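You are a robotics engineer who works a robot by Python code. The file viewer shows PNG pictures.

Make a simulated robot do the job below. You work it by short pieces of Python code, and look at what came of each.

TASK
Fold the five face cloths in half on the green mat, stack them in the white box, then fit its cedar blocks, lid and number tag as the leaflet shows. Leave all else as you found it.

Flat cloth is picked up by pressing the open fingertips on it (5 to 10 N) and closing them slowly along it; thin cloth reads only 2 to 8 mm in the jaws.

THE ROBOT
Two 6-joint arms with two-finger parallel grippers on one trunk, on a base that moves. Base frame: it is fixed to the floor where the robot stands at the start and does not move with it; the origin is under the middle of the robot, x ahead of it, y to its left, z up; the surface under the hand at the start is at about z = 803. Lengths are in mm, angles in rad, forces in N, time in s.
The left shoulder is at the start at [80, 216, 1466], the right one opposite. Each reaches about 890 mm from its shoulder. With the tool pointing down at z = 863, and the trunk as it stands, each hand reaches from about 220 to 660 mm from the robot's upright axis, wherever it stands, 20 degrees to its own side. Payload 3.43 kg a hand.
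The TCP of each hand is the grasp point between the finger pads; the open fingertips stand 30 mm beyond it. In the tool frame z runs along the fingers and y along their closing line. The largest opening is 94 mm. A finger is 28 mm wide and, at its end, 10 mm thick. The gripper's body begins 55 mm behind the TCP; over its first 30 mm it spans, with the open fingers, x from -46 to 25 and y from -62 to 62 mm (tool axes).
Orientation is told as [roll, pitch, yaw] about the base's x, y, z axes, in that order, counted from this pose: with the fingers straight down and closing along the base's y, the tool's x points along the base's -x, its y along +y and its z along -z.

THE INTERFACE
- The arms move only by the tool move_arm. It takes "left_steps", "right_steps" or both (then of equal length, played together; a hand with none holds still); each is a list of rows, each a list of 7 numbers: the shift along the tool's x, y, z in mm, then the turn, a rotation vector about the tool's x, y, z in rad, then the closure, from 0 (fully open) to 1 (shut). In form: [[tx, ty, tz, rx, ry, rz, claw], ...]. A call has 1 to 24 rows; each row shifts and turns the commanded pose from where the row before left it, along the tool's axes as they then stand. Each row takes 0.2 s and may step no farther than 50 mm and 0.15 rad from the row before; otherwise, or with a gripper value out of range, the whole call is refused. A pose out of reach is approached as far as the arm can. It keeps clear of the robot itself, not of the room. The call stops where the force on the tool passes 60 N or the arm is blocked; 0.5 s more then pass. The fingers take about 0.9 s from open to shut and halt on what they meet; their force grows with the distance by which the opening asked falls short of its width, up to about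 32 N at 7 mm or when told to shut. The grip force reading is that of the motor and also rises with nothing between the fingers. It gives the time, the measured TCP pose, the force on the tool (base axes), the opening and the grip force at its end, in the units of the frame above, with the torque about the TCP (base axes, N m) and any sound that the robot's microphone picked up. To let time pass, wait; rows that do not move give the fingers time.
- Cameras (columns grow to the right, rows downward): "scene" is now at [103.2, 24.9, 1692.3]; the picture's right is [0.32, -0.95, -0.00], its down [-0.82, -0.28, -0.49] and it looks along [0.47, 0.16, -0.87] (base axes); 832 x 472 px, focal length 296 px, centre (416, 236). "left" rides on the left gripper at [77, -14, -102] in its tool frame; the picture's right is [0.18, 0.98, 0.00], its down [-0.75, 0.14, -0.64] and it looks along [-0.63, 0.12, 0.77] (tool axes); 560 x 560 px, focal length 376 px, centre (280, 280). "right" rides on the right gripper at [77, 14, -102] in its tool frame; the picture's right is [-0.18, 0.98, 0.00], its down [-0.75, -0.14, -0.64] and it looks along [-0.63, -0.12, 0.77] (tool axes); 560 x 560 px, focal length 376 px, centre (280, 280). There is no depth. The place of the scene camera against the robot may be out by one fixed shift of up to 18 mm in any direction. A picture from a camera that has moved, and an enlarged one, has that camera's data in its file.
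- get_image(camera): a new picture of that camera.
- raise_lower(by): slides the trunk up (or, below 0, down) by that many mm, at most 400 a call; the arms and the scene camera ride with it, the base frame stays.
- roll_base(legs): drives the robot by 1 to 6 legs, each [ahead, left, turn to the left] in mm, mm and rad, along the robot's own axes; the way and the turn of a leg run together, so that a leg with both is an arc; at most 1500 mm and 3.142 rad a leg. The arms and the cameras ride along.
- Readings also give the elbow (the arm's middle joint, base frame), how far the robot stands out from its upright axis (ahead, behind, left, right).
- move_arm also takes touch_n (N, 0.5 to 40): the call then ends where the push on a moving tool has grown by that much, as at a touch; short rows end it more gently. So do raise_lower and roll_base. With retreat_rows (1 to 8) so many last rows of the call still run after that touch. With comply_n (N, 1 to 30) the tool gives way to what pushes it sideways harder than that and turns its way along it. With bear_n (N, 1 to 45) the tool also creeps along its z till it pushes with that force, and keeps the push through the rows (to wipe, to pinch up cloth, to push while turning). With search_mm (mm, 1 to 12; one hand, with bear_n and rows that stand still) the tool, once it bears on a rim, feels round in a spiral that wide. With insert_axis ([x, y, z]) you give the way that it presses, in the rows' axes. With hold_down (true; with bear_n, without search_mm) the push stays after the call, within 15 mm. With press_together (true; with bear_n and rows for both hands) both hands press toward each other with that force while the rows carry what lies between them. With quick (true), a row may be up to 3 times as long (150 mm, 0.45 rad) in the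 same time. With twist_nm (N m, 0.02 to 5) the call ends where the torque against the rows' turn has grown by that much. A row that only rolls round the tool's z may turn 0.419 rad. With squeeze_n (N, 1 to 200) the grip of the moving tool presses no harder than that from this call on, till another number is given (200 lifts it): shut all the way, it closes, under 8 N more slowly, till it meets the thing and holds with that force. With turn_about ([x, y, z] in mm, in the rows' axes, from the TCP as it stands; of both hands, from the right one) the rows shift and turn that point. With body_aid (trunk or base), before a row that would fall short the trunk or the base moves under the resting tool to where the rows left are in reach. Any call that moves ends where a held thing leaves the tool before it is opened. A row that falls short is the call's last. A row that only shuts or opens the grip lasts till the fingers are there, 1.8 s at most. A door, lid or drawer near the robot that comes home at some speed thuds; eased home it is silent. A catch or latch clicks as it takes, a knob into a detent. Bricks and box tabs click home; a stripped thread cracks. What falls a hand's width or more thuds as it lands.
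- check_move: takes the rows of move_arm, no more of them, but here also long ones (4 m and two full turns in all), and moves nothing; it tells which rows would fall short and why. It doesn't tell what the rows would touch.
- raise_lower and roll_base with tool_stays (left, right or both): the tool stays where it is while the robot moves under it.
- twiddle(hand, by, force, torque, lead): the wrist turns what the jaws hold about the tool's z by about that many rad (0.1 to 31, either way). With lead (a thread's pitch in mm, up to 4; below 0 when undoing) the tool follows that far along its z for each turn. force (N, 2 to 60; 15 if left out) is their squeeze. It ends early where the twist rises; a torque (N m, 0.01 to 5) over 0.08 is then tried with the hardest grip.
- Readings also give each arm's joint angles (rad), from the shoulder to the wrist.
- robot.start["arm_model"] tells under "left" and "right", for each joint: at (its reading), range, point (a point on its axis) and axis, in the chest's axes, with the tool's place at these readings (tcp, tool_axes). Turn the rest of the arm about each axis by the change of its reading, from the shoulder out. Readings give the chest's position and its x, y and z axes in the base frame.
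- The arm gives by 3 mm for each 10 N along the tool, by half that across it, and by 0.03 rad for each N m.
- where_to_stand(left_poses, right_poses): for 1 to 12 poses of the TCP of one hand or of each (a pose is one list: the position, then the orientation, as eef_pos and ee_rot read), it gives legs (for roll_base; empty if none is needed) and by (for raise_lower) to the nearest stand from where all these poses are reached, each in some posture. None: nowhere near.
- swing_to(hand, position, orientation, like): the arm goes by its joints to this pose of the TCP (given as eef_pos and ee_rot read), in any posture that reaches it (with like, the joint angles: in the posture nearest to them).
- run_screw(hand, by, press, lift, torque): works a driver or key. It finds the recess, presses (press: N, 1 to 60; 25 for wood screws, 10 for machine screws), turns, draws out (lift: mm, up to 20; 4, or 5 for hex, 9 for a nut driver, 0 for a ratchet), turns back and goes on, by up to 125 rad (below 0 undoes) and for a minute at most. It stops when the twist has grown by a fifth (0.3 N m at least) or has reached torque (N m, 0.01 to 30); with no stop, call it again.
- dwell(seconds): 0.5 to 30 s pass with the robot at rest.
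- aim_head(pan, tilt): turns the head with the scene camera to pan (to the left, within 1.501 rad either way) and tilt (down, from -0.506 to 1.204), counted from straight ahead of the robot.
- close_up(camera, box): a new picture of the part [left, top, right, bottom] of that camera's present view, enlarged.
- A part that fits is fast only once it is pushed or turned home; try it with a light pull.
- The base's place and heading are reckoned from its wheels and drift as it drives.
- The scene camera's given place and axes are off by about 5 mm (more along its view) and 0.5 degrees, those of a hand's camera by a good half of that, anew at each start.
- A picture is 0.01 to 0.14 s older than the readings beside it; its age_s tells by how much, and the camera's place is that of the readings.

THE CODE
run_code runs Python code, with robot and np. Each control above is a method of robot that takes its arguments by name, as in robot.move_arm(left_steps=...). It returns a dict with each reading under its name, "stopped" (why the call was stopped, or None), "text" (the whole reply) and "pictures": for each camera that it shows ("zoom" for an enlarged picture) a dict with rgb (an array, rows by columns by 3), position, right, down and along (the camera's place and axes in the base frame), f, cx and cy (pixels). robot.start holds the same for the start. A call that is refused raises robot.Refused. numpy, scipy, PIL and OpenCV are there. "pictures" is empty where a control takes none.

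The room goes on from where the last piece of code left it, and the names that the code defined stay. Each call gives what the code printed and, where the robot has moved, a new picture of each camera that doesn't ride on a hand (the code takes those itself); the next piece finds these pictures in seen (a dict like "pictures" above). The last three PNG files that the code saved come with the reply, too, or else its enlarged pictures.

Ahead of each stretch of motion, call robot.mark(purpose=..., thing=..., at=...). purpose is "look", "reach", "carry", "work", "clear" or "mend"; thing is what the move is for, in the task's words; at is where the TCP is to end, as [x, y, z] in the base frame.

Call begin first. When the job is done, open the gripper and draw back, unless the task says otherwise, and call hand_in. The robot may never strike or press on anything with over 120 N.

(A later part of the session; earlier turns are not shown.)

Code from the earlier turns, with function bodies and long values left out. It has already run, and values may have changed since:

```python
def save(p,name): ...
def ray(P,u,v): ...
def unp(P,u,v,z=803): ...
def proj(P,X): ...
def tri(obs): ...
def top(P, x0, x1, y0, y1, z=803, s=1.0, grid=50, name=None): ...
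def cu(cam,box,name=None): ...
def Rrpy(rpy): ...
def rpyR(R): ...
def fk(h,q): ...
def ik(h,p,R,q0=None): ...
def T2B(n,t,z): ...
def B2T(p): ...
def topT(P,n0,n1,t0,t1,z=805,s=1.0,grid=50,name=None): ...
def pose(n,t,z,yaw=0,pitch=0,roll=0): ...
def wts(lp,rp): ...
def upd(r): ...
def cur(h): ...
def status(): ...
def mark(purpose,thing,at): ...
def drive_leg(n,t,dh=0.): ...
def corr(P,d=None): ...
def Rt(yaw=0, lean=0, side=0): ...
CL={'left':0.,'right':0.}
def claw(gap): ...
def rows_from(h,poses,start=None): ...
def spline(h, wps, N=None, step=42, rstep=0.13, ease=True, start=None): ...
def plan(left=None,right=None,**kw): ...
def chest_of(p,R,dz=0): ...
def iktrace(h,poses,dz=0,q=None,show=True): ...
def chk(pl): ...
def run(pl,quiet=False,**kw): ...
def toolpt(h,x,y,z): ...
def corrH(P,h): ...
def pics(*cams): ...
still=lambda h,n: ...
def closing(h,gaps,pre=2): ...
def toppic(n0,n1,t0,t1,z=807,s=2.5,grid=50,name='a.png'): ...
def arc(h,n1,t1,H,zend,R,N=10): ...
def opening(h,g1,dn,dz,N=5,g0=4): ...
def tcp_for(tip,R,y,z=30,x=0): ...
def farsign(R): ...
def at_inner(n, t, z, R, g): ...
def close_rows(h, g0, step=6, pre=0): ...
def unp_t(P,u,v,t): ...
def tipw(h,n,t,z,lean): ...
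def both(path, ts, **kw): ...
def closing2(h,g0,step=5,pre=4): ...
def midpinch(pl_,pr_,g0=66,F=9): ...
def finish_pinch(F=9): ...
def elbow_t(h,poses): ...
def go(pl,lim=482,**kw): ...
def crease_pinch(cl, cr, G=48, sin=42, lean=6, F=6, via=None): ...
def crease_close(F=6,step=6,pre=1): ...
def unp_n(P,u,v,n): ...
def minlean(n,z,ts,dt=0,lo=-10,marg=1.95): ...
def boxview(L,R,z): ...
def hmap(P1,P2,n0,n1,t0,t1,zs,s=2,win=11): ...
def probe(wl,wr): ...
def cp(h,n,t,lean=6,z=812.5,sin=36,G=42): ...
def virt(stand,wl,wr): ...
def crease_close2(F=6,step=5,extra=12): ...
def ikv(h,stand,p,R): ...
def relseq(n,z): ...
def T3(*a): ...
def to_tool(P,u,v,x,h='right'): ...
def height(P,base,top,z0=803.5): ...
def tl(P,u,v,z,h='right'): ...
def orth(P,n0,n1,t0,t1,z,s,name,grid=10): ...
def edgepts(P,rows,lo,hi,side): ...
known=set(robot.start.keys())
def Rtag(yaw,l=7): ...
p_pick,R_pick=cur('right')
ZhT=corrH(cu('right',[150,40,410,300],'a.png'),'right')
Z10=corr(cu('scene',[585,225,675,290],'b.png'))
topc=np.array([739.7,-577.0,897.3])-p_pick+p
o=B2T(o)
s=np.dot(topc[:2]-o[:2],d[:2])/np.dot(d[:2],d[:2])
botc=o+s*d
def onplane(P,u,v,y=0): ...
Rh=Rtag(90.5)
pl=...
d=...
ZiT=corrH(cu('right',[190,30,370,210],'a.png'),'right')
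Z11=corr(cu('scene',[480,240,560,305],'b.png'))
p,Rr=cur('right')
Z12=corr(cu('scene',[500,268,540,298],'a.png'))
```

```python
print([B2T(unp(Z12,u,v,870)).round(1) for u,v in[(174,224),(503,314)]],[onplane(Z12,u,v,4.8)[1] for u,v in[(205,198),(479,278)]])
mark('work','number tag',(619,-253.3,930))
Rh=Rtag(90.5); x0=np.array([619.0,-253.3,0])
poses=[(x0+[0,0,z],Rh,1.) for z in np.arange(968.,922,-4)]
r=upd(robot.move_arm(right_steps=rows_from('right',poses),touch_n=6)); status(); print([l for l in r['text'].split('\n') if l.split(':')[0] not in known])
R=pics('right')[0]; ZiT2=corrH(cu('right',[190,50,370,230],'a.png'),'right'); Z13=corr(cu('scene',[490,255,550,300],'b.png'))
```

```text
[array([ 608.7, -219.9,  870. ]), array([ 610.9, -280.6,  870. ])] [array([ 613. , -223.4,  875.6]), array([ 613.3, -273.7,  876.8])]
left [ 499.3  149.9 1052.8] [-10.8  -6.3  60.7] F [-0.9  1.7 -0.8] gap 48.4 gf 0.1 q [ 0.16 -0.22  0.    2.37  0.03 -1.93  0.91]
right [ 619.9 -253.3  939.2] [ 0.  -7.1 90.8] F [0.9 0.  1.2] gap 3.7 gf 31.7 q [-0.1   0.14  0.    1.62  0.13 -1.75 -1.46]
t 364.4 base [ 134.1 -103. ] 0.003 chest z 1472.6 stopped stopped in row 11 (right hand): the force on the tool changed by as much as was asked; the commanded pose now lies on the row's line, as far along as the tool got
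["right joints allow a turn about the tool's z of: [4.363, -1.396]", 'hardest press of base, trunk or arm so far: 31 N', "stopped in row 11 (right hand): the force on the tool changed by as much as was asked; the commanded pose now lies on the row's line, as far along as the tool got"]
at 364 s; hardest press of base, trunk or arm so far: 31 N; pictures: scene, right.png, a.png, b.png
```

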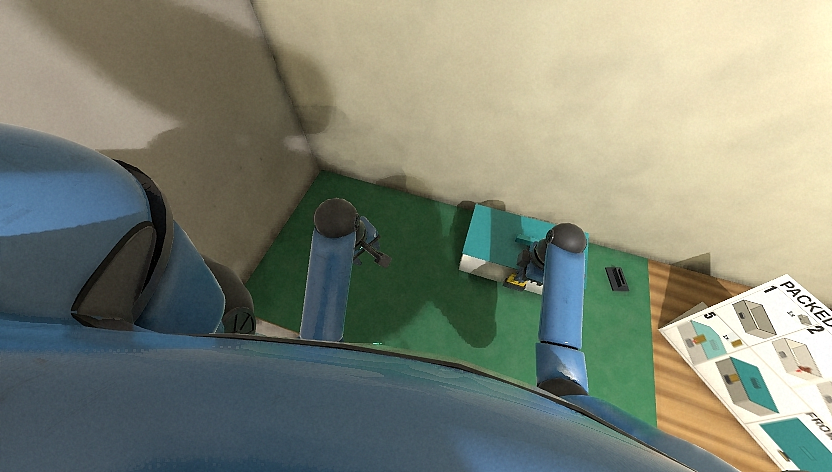

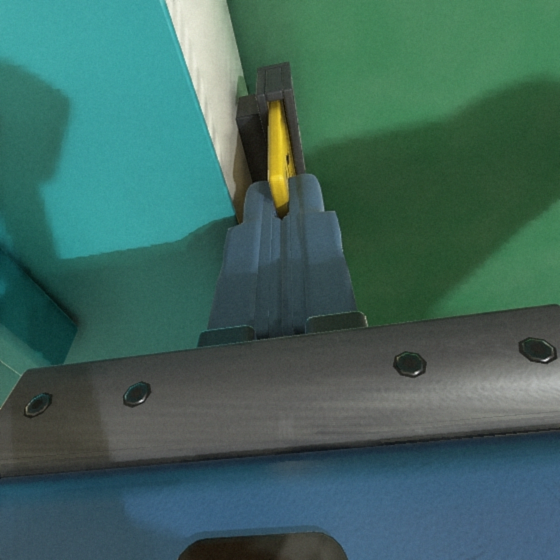

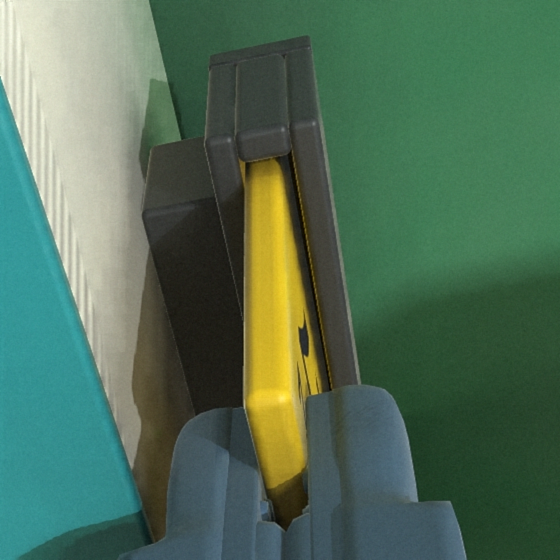

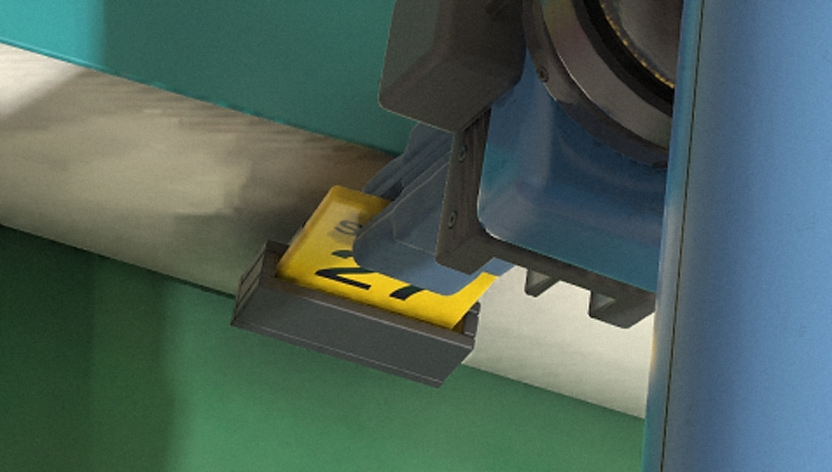

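```python
print('top',unp_t(ZiT2,262,131,-283.7),'floor plate top',unp_t(ZiT2,260,56,-283.7),'bottom',unp_t(ZiT2,259,45,-283.7))
r=upd(robot.move_arm(right_steps=[[0,0,0,0,0,0,1.]]*5,bear_n=18,insert_axis=[float(v) for v in cur('right')[1].T@np.array([0,0,-1.])]) if False else robot.move_arm(right_steps=[[0,0,0,0,0,0,1.]]*5,bear_n=15)); status(); print([l for l in r['text'].split('\n') if l.split(':')[0] not in known])
ZiT3=corrH(cu('right',[190,50,370,230],'a.png'),'right'); Z14=corr(cu('scene',[490,255,550,300],'b.png'))
```

```text
top [ 618.72 -283.7   871.48] floor plate top [ 618.67 -283.7   843.41] bottom [ 618.76 -283.7   838.63]
left [ 497.9  149.7 1053.1] [-10.8  -6.3  60.7] F [ 1.3  0.3 -0.6] gap 48.4 gf 0.0 q [ 0.16 -0.22  0.    2.37  0.03 -1.93  0.91]
right [ 619.7 -253.5  939.1] [-0.1 -7.3 90.8] F [ 0.5 -3.  15.2] gap 3.7 gf 32.7 q [-0.1   0.14  0.    1.61  0.13 -1.74 -1.46]
t 365.5 base [ 134.  -103.1] 0.003 chest z 1472.7 stopped None
['left_mean force: [0.66, 0.88, -0.57]', 'right_mean force: [1.39, -1.56, 12.47]', "right joints allow a turn about the tool's z of: [4.363, -1.396]", 'hardest press of base, trunk or arm so far: 31 N']
at 366 s; hardest press of base, trunk or arm so far: 31 N; pictures: scene, a.png, b.png
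```

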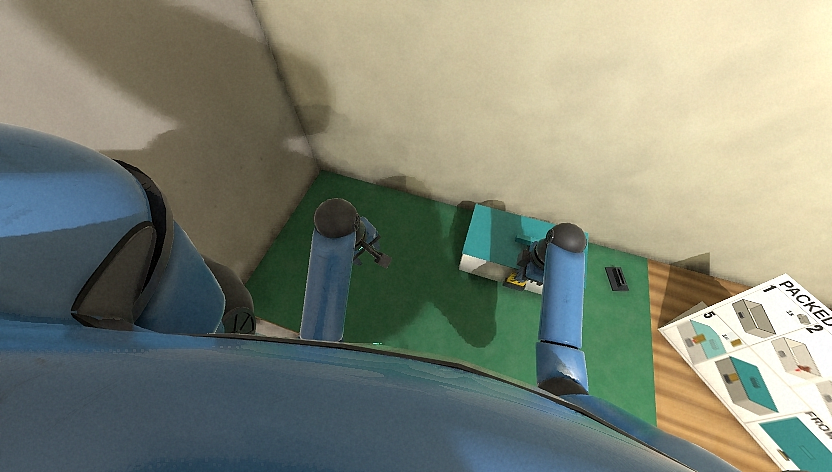

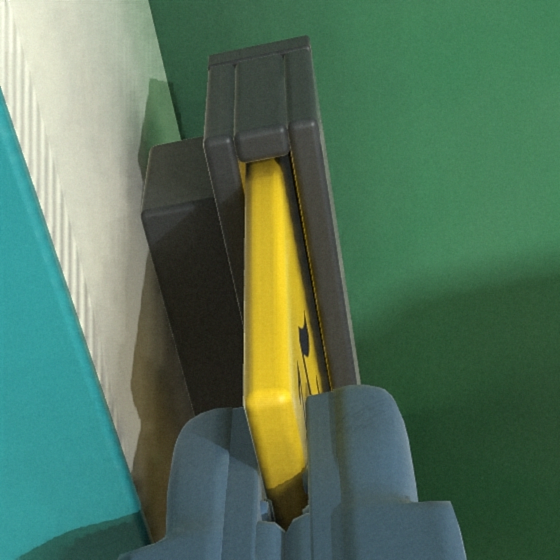

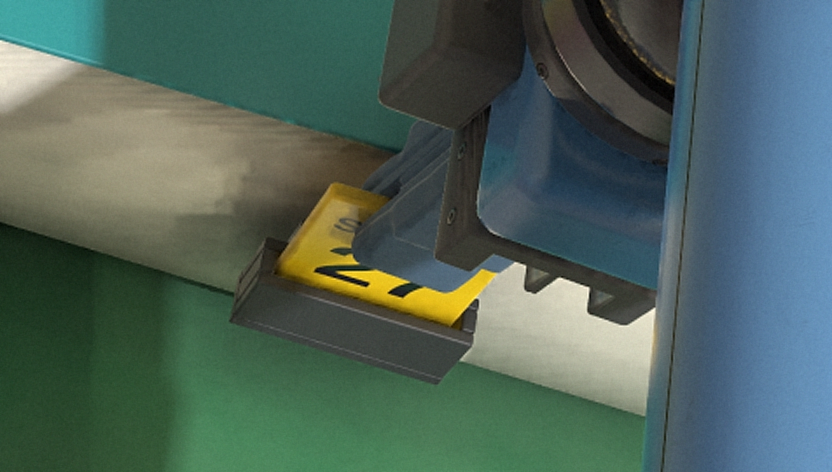

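```python
Z15=corr(cu('scene',[500,268,540,298],'a.png'))
def onn(P,u,v,n): return unp_n(P,u,v,n).round(1)
print('hover: 2 baseline',onn(Z12,302,143,613.7),onn(Z12,380,168,613.7),'foot',onn(Z12,215,200,613.7),onn(Z12,470,275,613.7),'top',onn(Z12,340,5,613.7))
print('hover: holder front top edge',[B2T(unp(Z12,u,v,870)).round(1) for u,v in[(174,224),(503,314)]], 'inner',[B2T(unp(Z12,u,v,870)).round(1) for u,v in[(205,213),(488,294)]])
```

```text
hover: 2 baseline [ 613.7 -232.   908.3] [ 613.7 -246.1  907.8] foot [ 613.7 -225.4  874.6] [ 613.7 -272.2  876. ] top [ 613.7 -222.8  963.4]
hover: holder front top edge [array([ 608.7, -219.9,  870. ]), array([ 610.9, -280.6,  870. ])] inner [array([ 612.7, -224.9,  870. ]), array([ 613.9, -277.4,  870. ])]
at 366 s; hardest press of base, trunk or arm so far: 31 N; pictures: a.png
```

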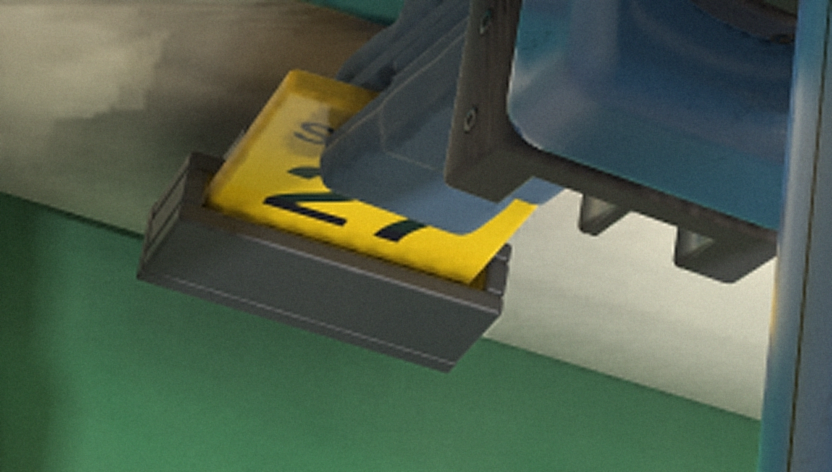

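```python
print('holder front outer top',[B2T(unp(Z15,u,v,870)).round(1) for u,v in[(173,221),(501,311)]])
print('floor line',onn(Z15,141,268,608.7),onn(Z15,450,363,610.9),'bottom',onn(Z15,137,278,608.7),onn(Z15,447,373,610.9))
for n in(614.6,615.4,616.2): print(n,'2 baseline',onn(Z15,264,202,n),onn(Z15,341,226,n))
```

```text
holder front outer top [array([ 608.3, -219.8,  870. ]), array([ 610.5, -280.5,  870. ])]
floor line [ 608.7 -220.3  844.5] [ 610.9 -280.3  840. ] bottom [ 608.7 -220.8  839.5] [ 610.9 -281.3  835.1]
614.6 2 baseline [ 614.6 -234.   876.3] [ 614.6 -248.4  876.1]
615.4 2 baseline [ 615.4 -234.4  874.6] [ 615.4 -248.7  874.4]
616.2 2 baseline [ 616.2 -234.7  872.9] [ 616.2 -249.1  872.7]
at 366 s; hardest press of base, trunk or arm so far: 31 N; pictures: none, as the robot has not moved
```

```python
p,Rr=cur('right')
print('lid edge (hand cam)',[B2T(unp(ZiT3,u,v,927)).round(1) for u,v in[(60,280),(140,520)]],'finger outer',to_tool(ZiT3,169,480,14),p.round(1))
mark('clear','number tag',(500,-330,1040))
up=Rr.T@np.array([0,0,1.]); fr=Rr.T@np.array([-1.,0,0])
row=lambda v,c:[float(x) for x in v]+[0,0,0,float(c)]
c12=claw(13)
rows=[row(np.array([0,0,-7.])+fr*1.0,1.),row(fr*0,c12),row(fr*1.8,c12),row(up*8,c12),row(up*16,c12),row(up*18,c12)]
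r=upd(robot.move_arm(right_steps=rows)); CL['right']=c12; status()
pl=plan(right=[((600,-262,1010),Rtag(88,5),claw(40)),((500,-330,1040),Rt(70,12),0.)],left=[((490,152,1052),Rt(60,12),0.)],step=36,rstep=.1)
go(pl); status()
Zf1=corr(cu('scene',[440,185,650,315],'a.png')); Zf2=corr(cu('scene',[480,245,560,305],'b.png')); R=pics('right')[0]
```

```text
lid edge (hand cam) [array([ 636.2, -294.9,  927. ]), array([ 636. , -266.9,  927. ])] finger outer [ 14.  -13.9  20.5] [ 619.7 -253.5  939.1]
left [ 499.2  149.9 1052.8] [-10.8  -6.3  60.7] F [0.1 1.3 0.3] gap 48.4 gf 0.0 q [ 0.16 -0.22  0.    2.37  0.03 -1.93  0.91]
right [ 616.  -253.8  982.7] [ 0.  -7.2 90.7] F [ 2.1  0.6 -0.2] gap 12.8 gf 0.1 q [-0.1   0.15  0.    1.75  0.13 -1.88 -1.44]
t 367.3 base [ 134. -103.] 0.003 chest z 1472.7 stopped None
left [ 489.8  152.3 1052.1] [-10.5  -6.   60.7] F [-0.5  1.3  0. ] gap 93.9 gf 0.0 q [ 0.17 -0.25  0.    2.39  0.04 -1.93  0.89]
right [ 500.9 -329.7 1040.3] [-11.   -4.1  70.4] F [ 1.6  1.8 -0.3] gap 93.7 gf 0.1 q [ 0.04 -0.24  0.    2.34  0.01 -1.9  -1.26]
t 369.1 base [ 134. -103.] 0.003 chest z 1472.7 stopped None
at 369 s; hardest press of base, trunk or arm so far: 31 N; pictures: scene, a.png, b.png, right.png
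```

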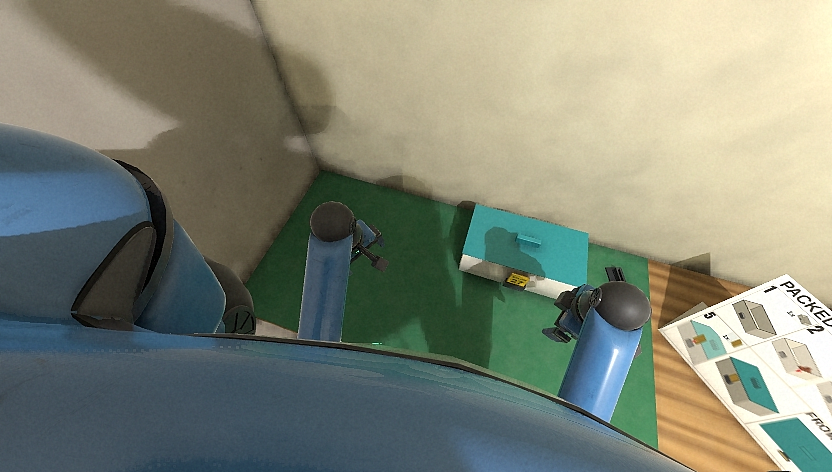

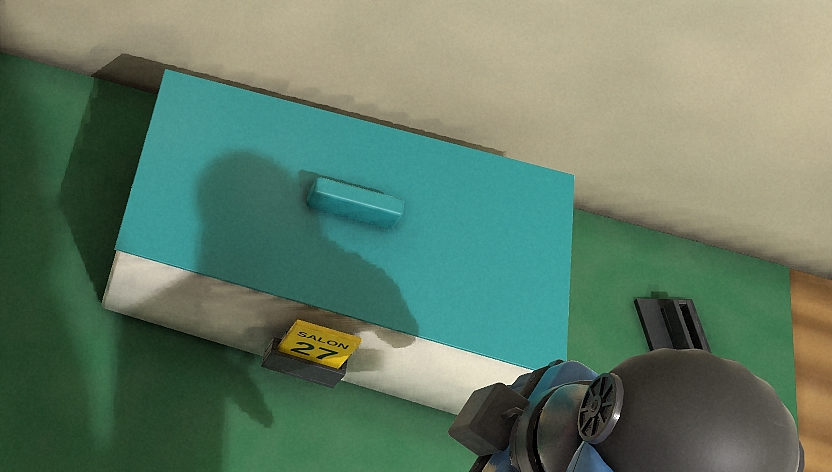

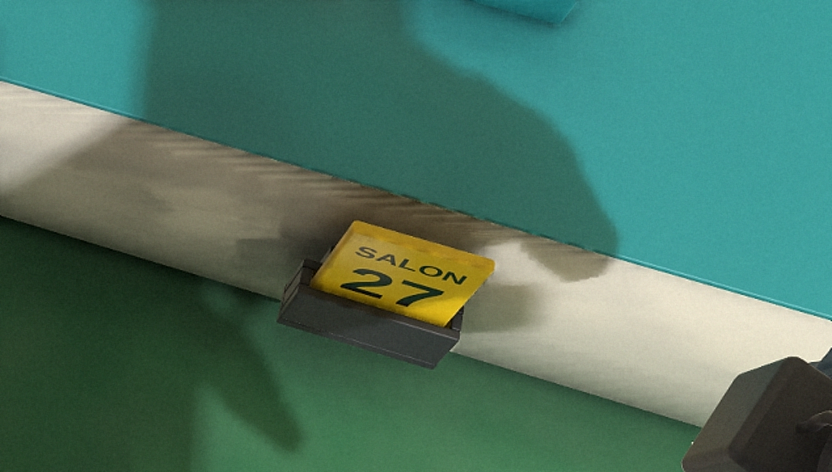

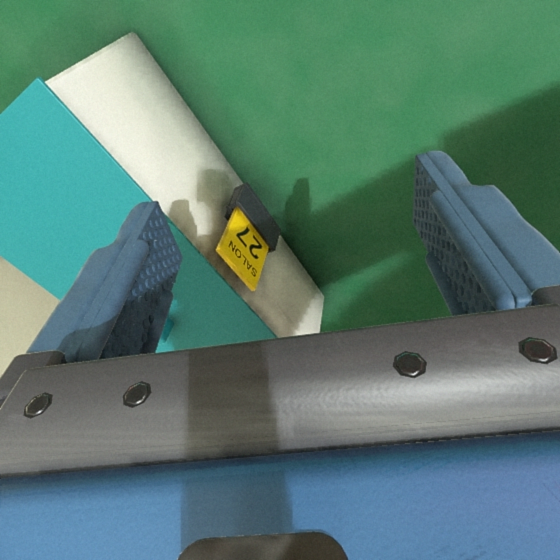

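```python
Zr=corrH(cu('right',[10,20,170,180],'a.png'),'right'); Zl_=cu('scene',[655,270,832,472],'b.png')
Z16=corr(cu('scene',[500,264,540,294],'c.png'))
for z in(924,927,930): print(z,[B2T(unp(Zf1,u,v,z))[:2].round(1).tolist() for u,v in[(165,69),(574,174),(115,248)]])
```

```text
924 [[815.8, -75.1], [821.3, -419.6], [632.0, -77.6]]
927 [[813.5, -75.1], [819.0, -418.3], [630.4, -77.6]]
930 [[811.2, -75.1], [816.7, -416.9], [628.8, -77.5]]
at 369 s; hardest press of base, trunk or arm so far: 31 N; pictures: a.png, b.png, c.png
```

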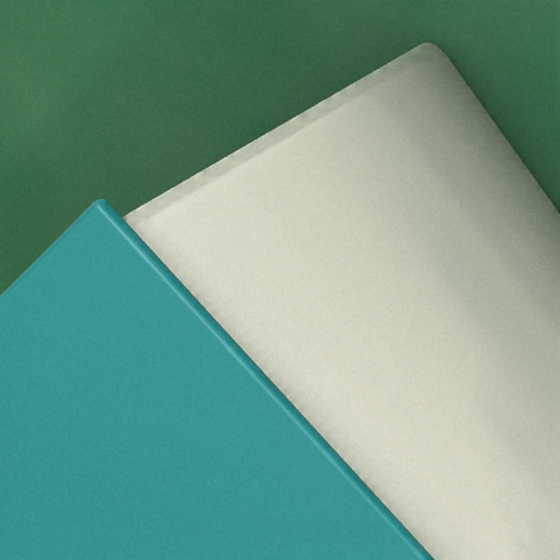

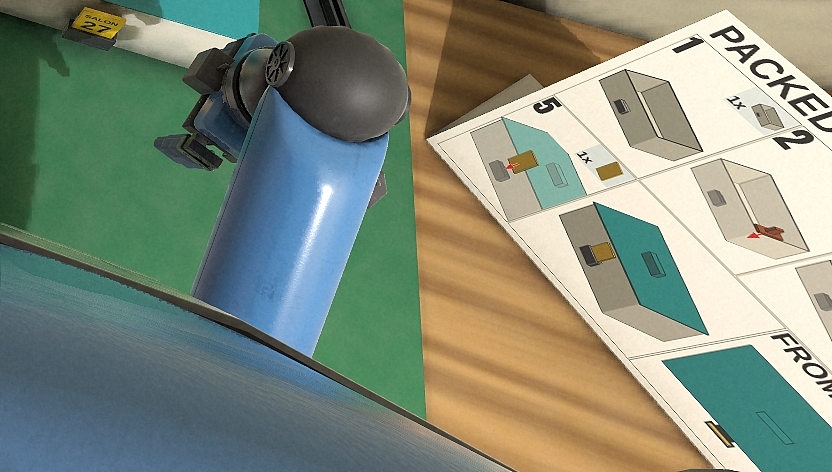

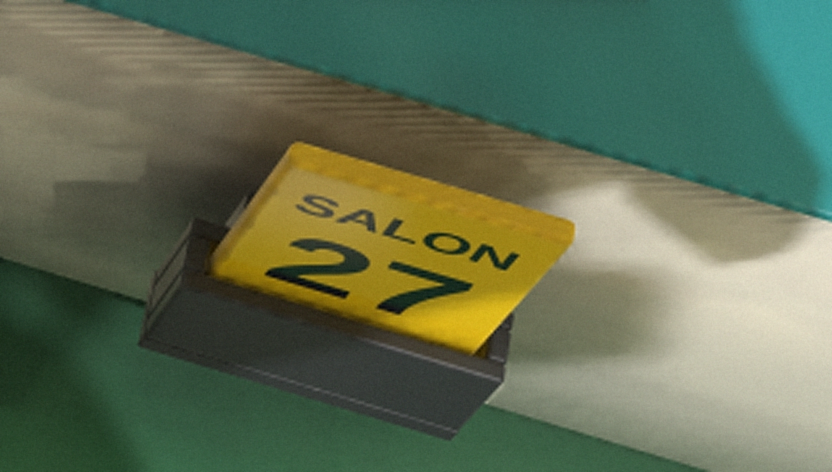

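Request:
hand_in()

```text
Handed in.
```

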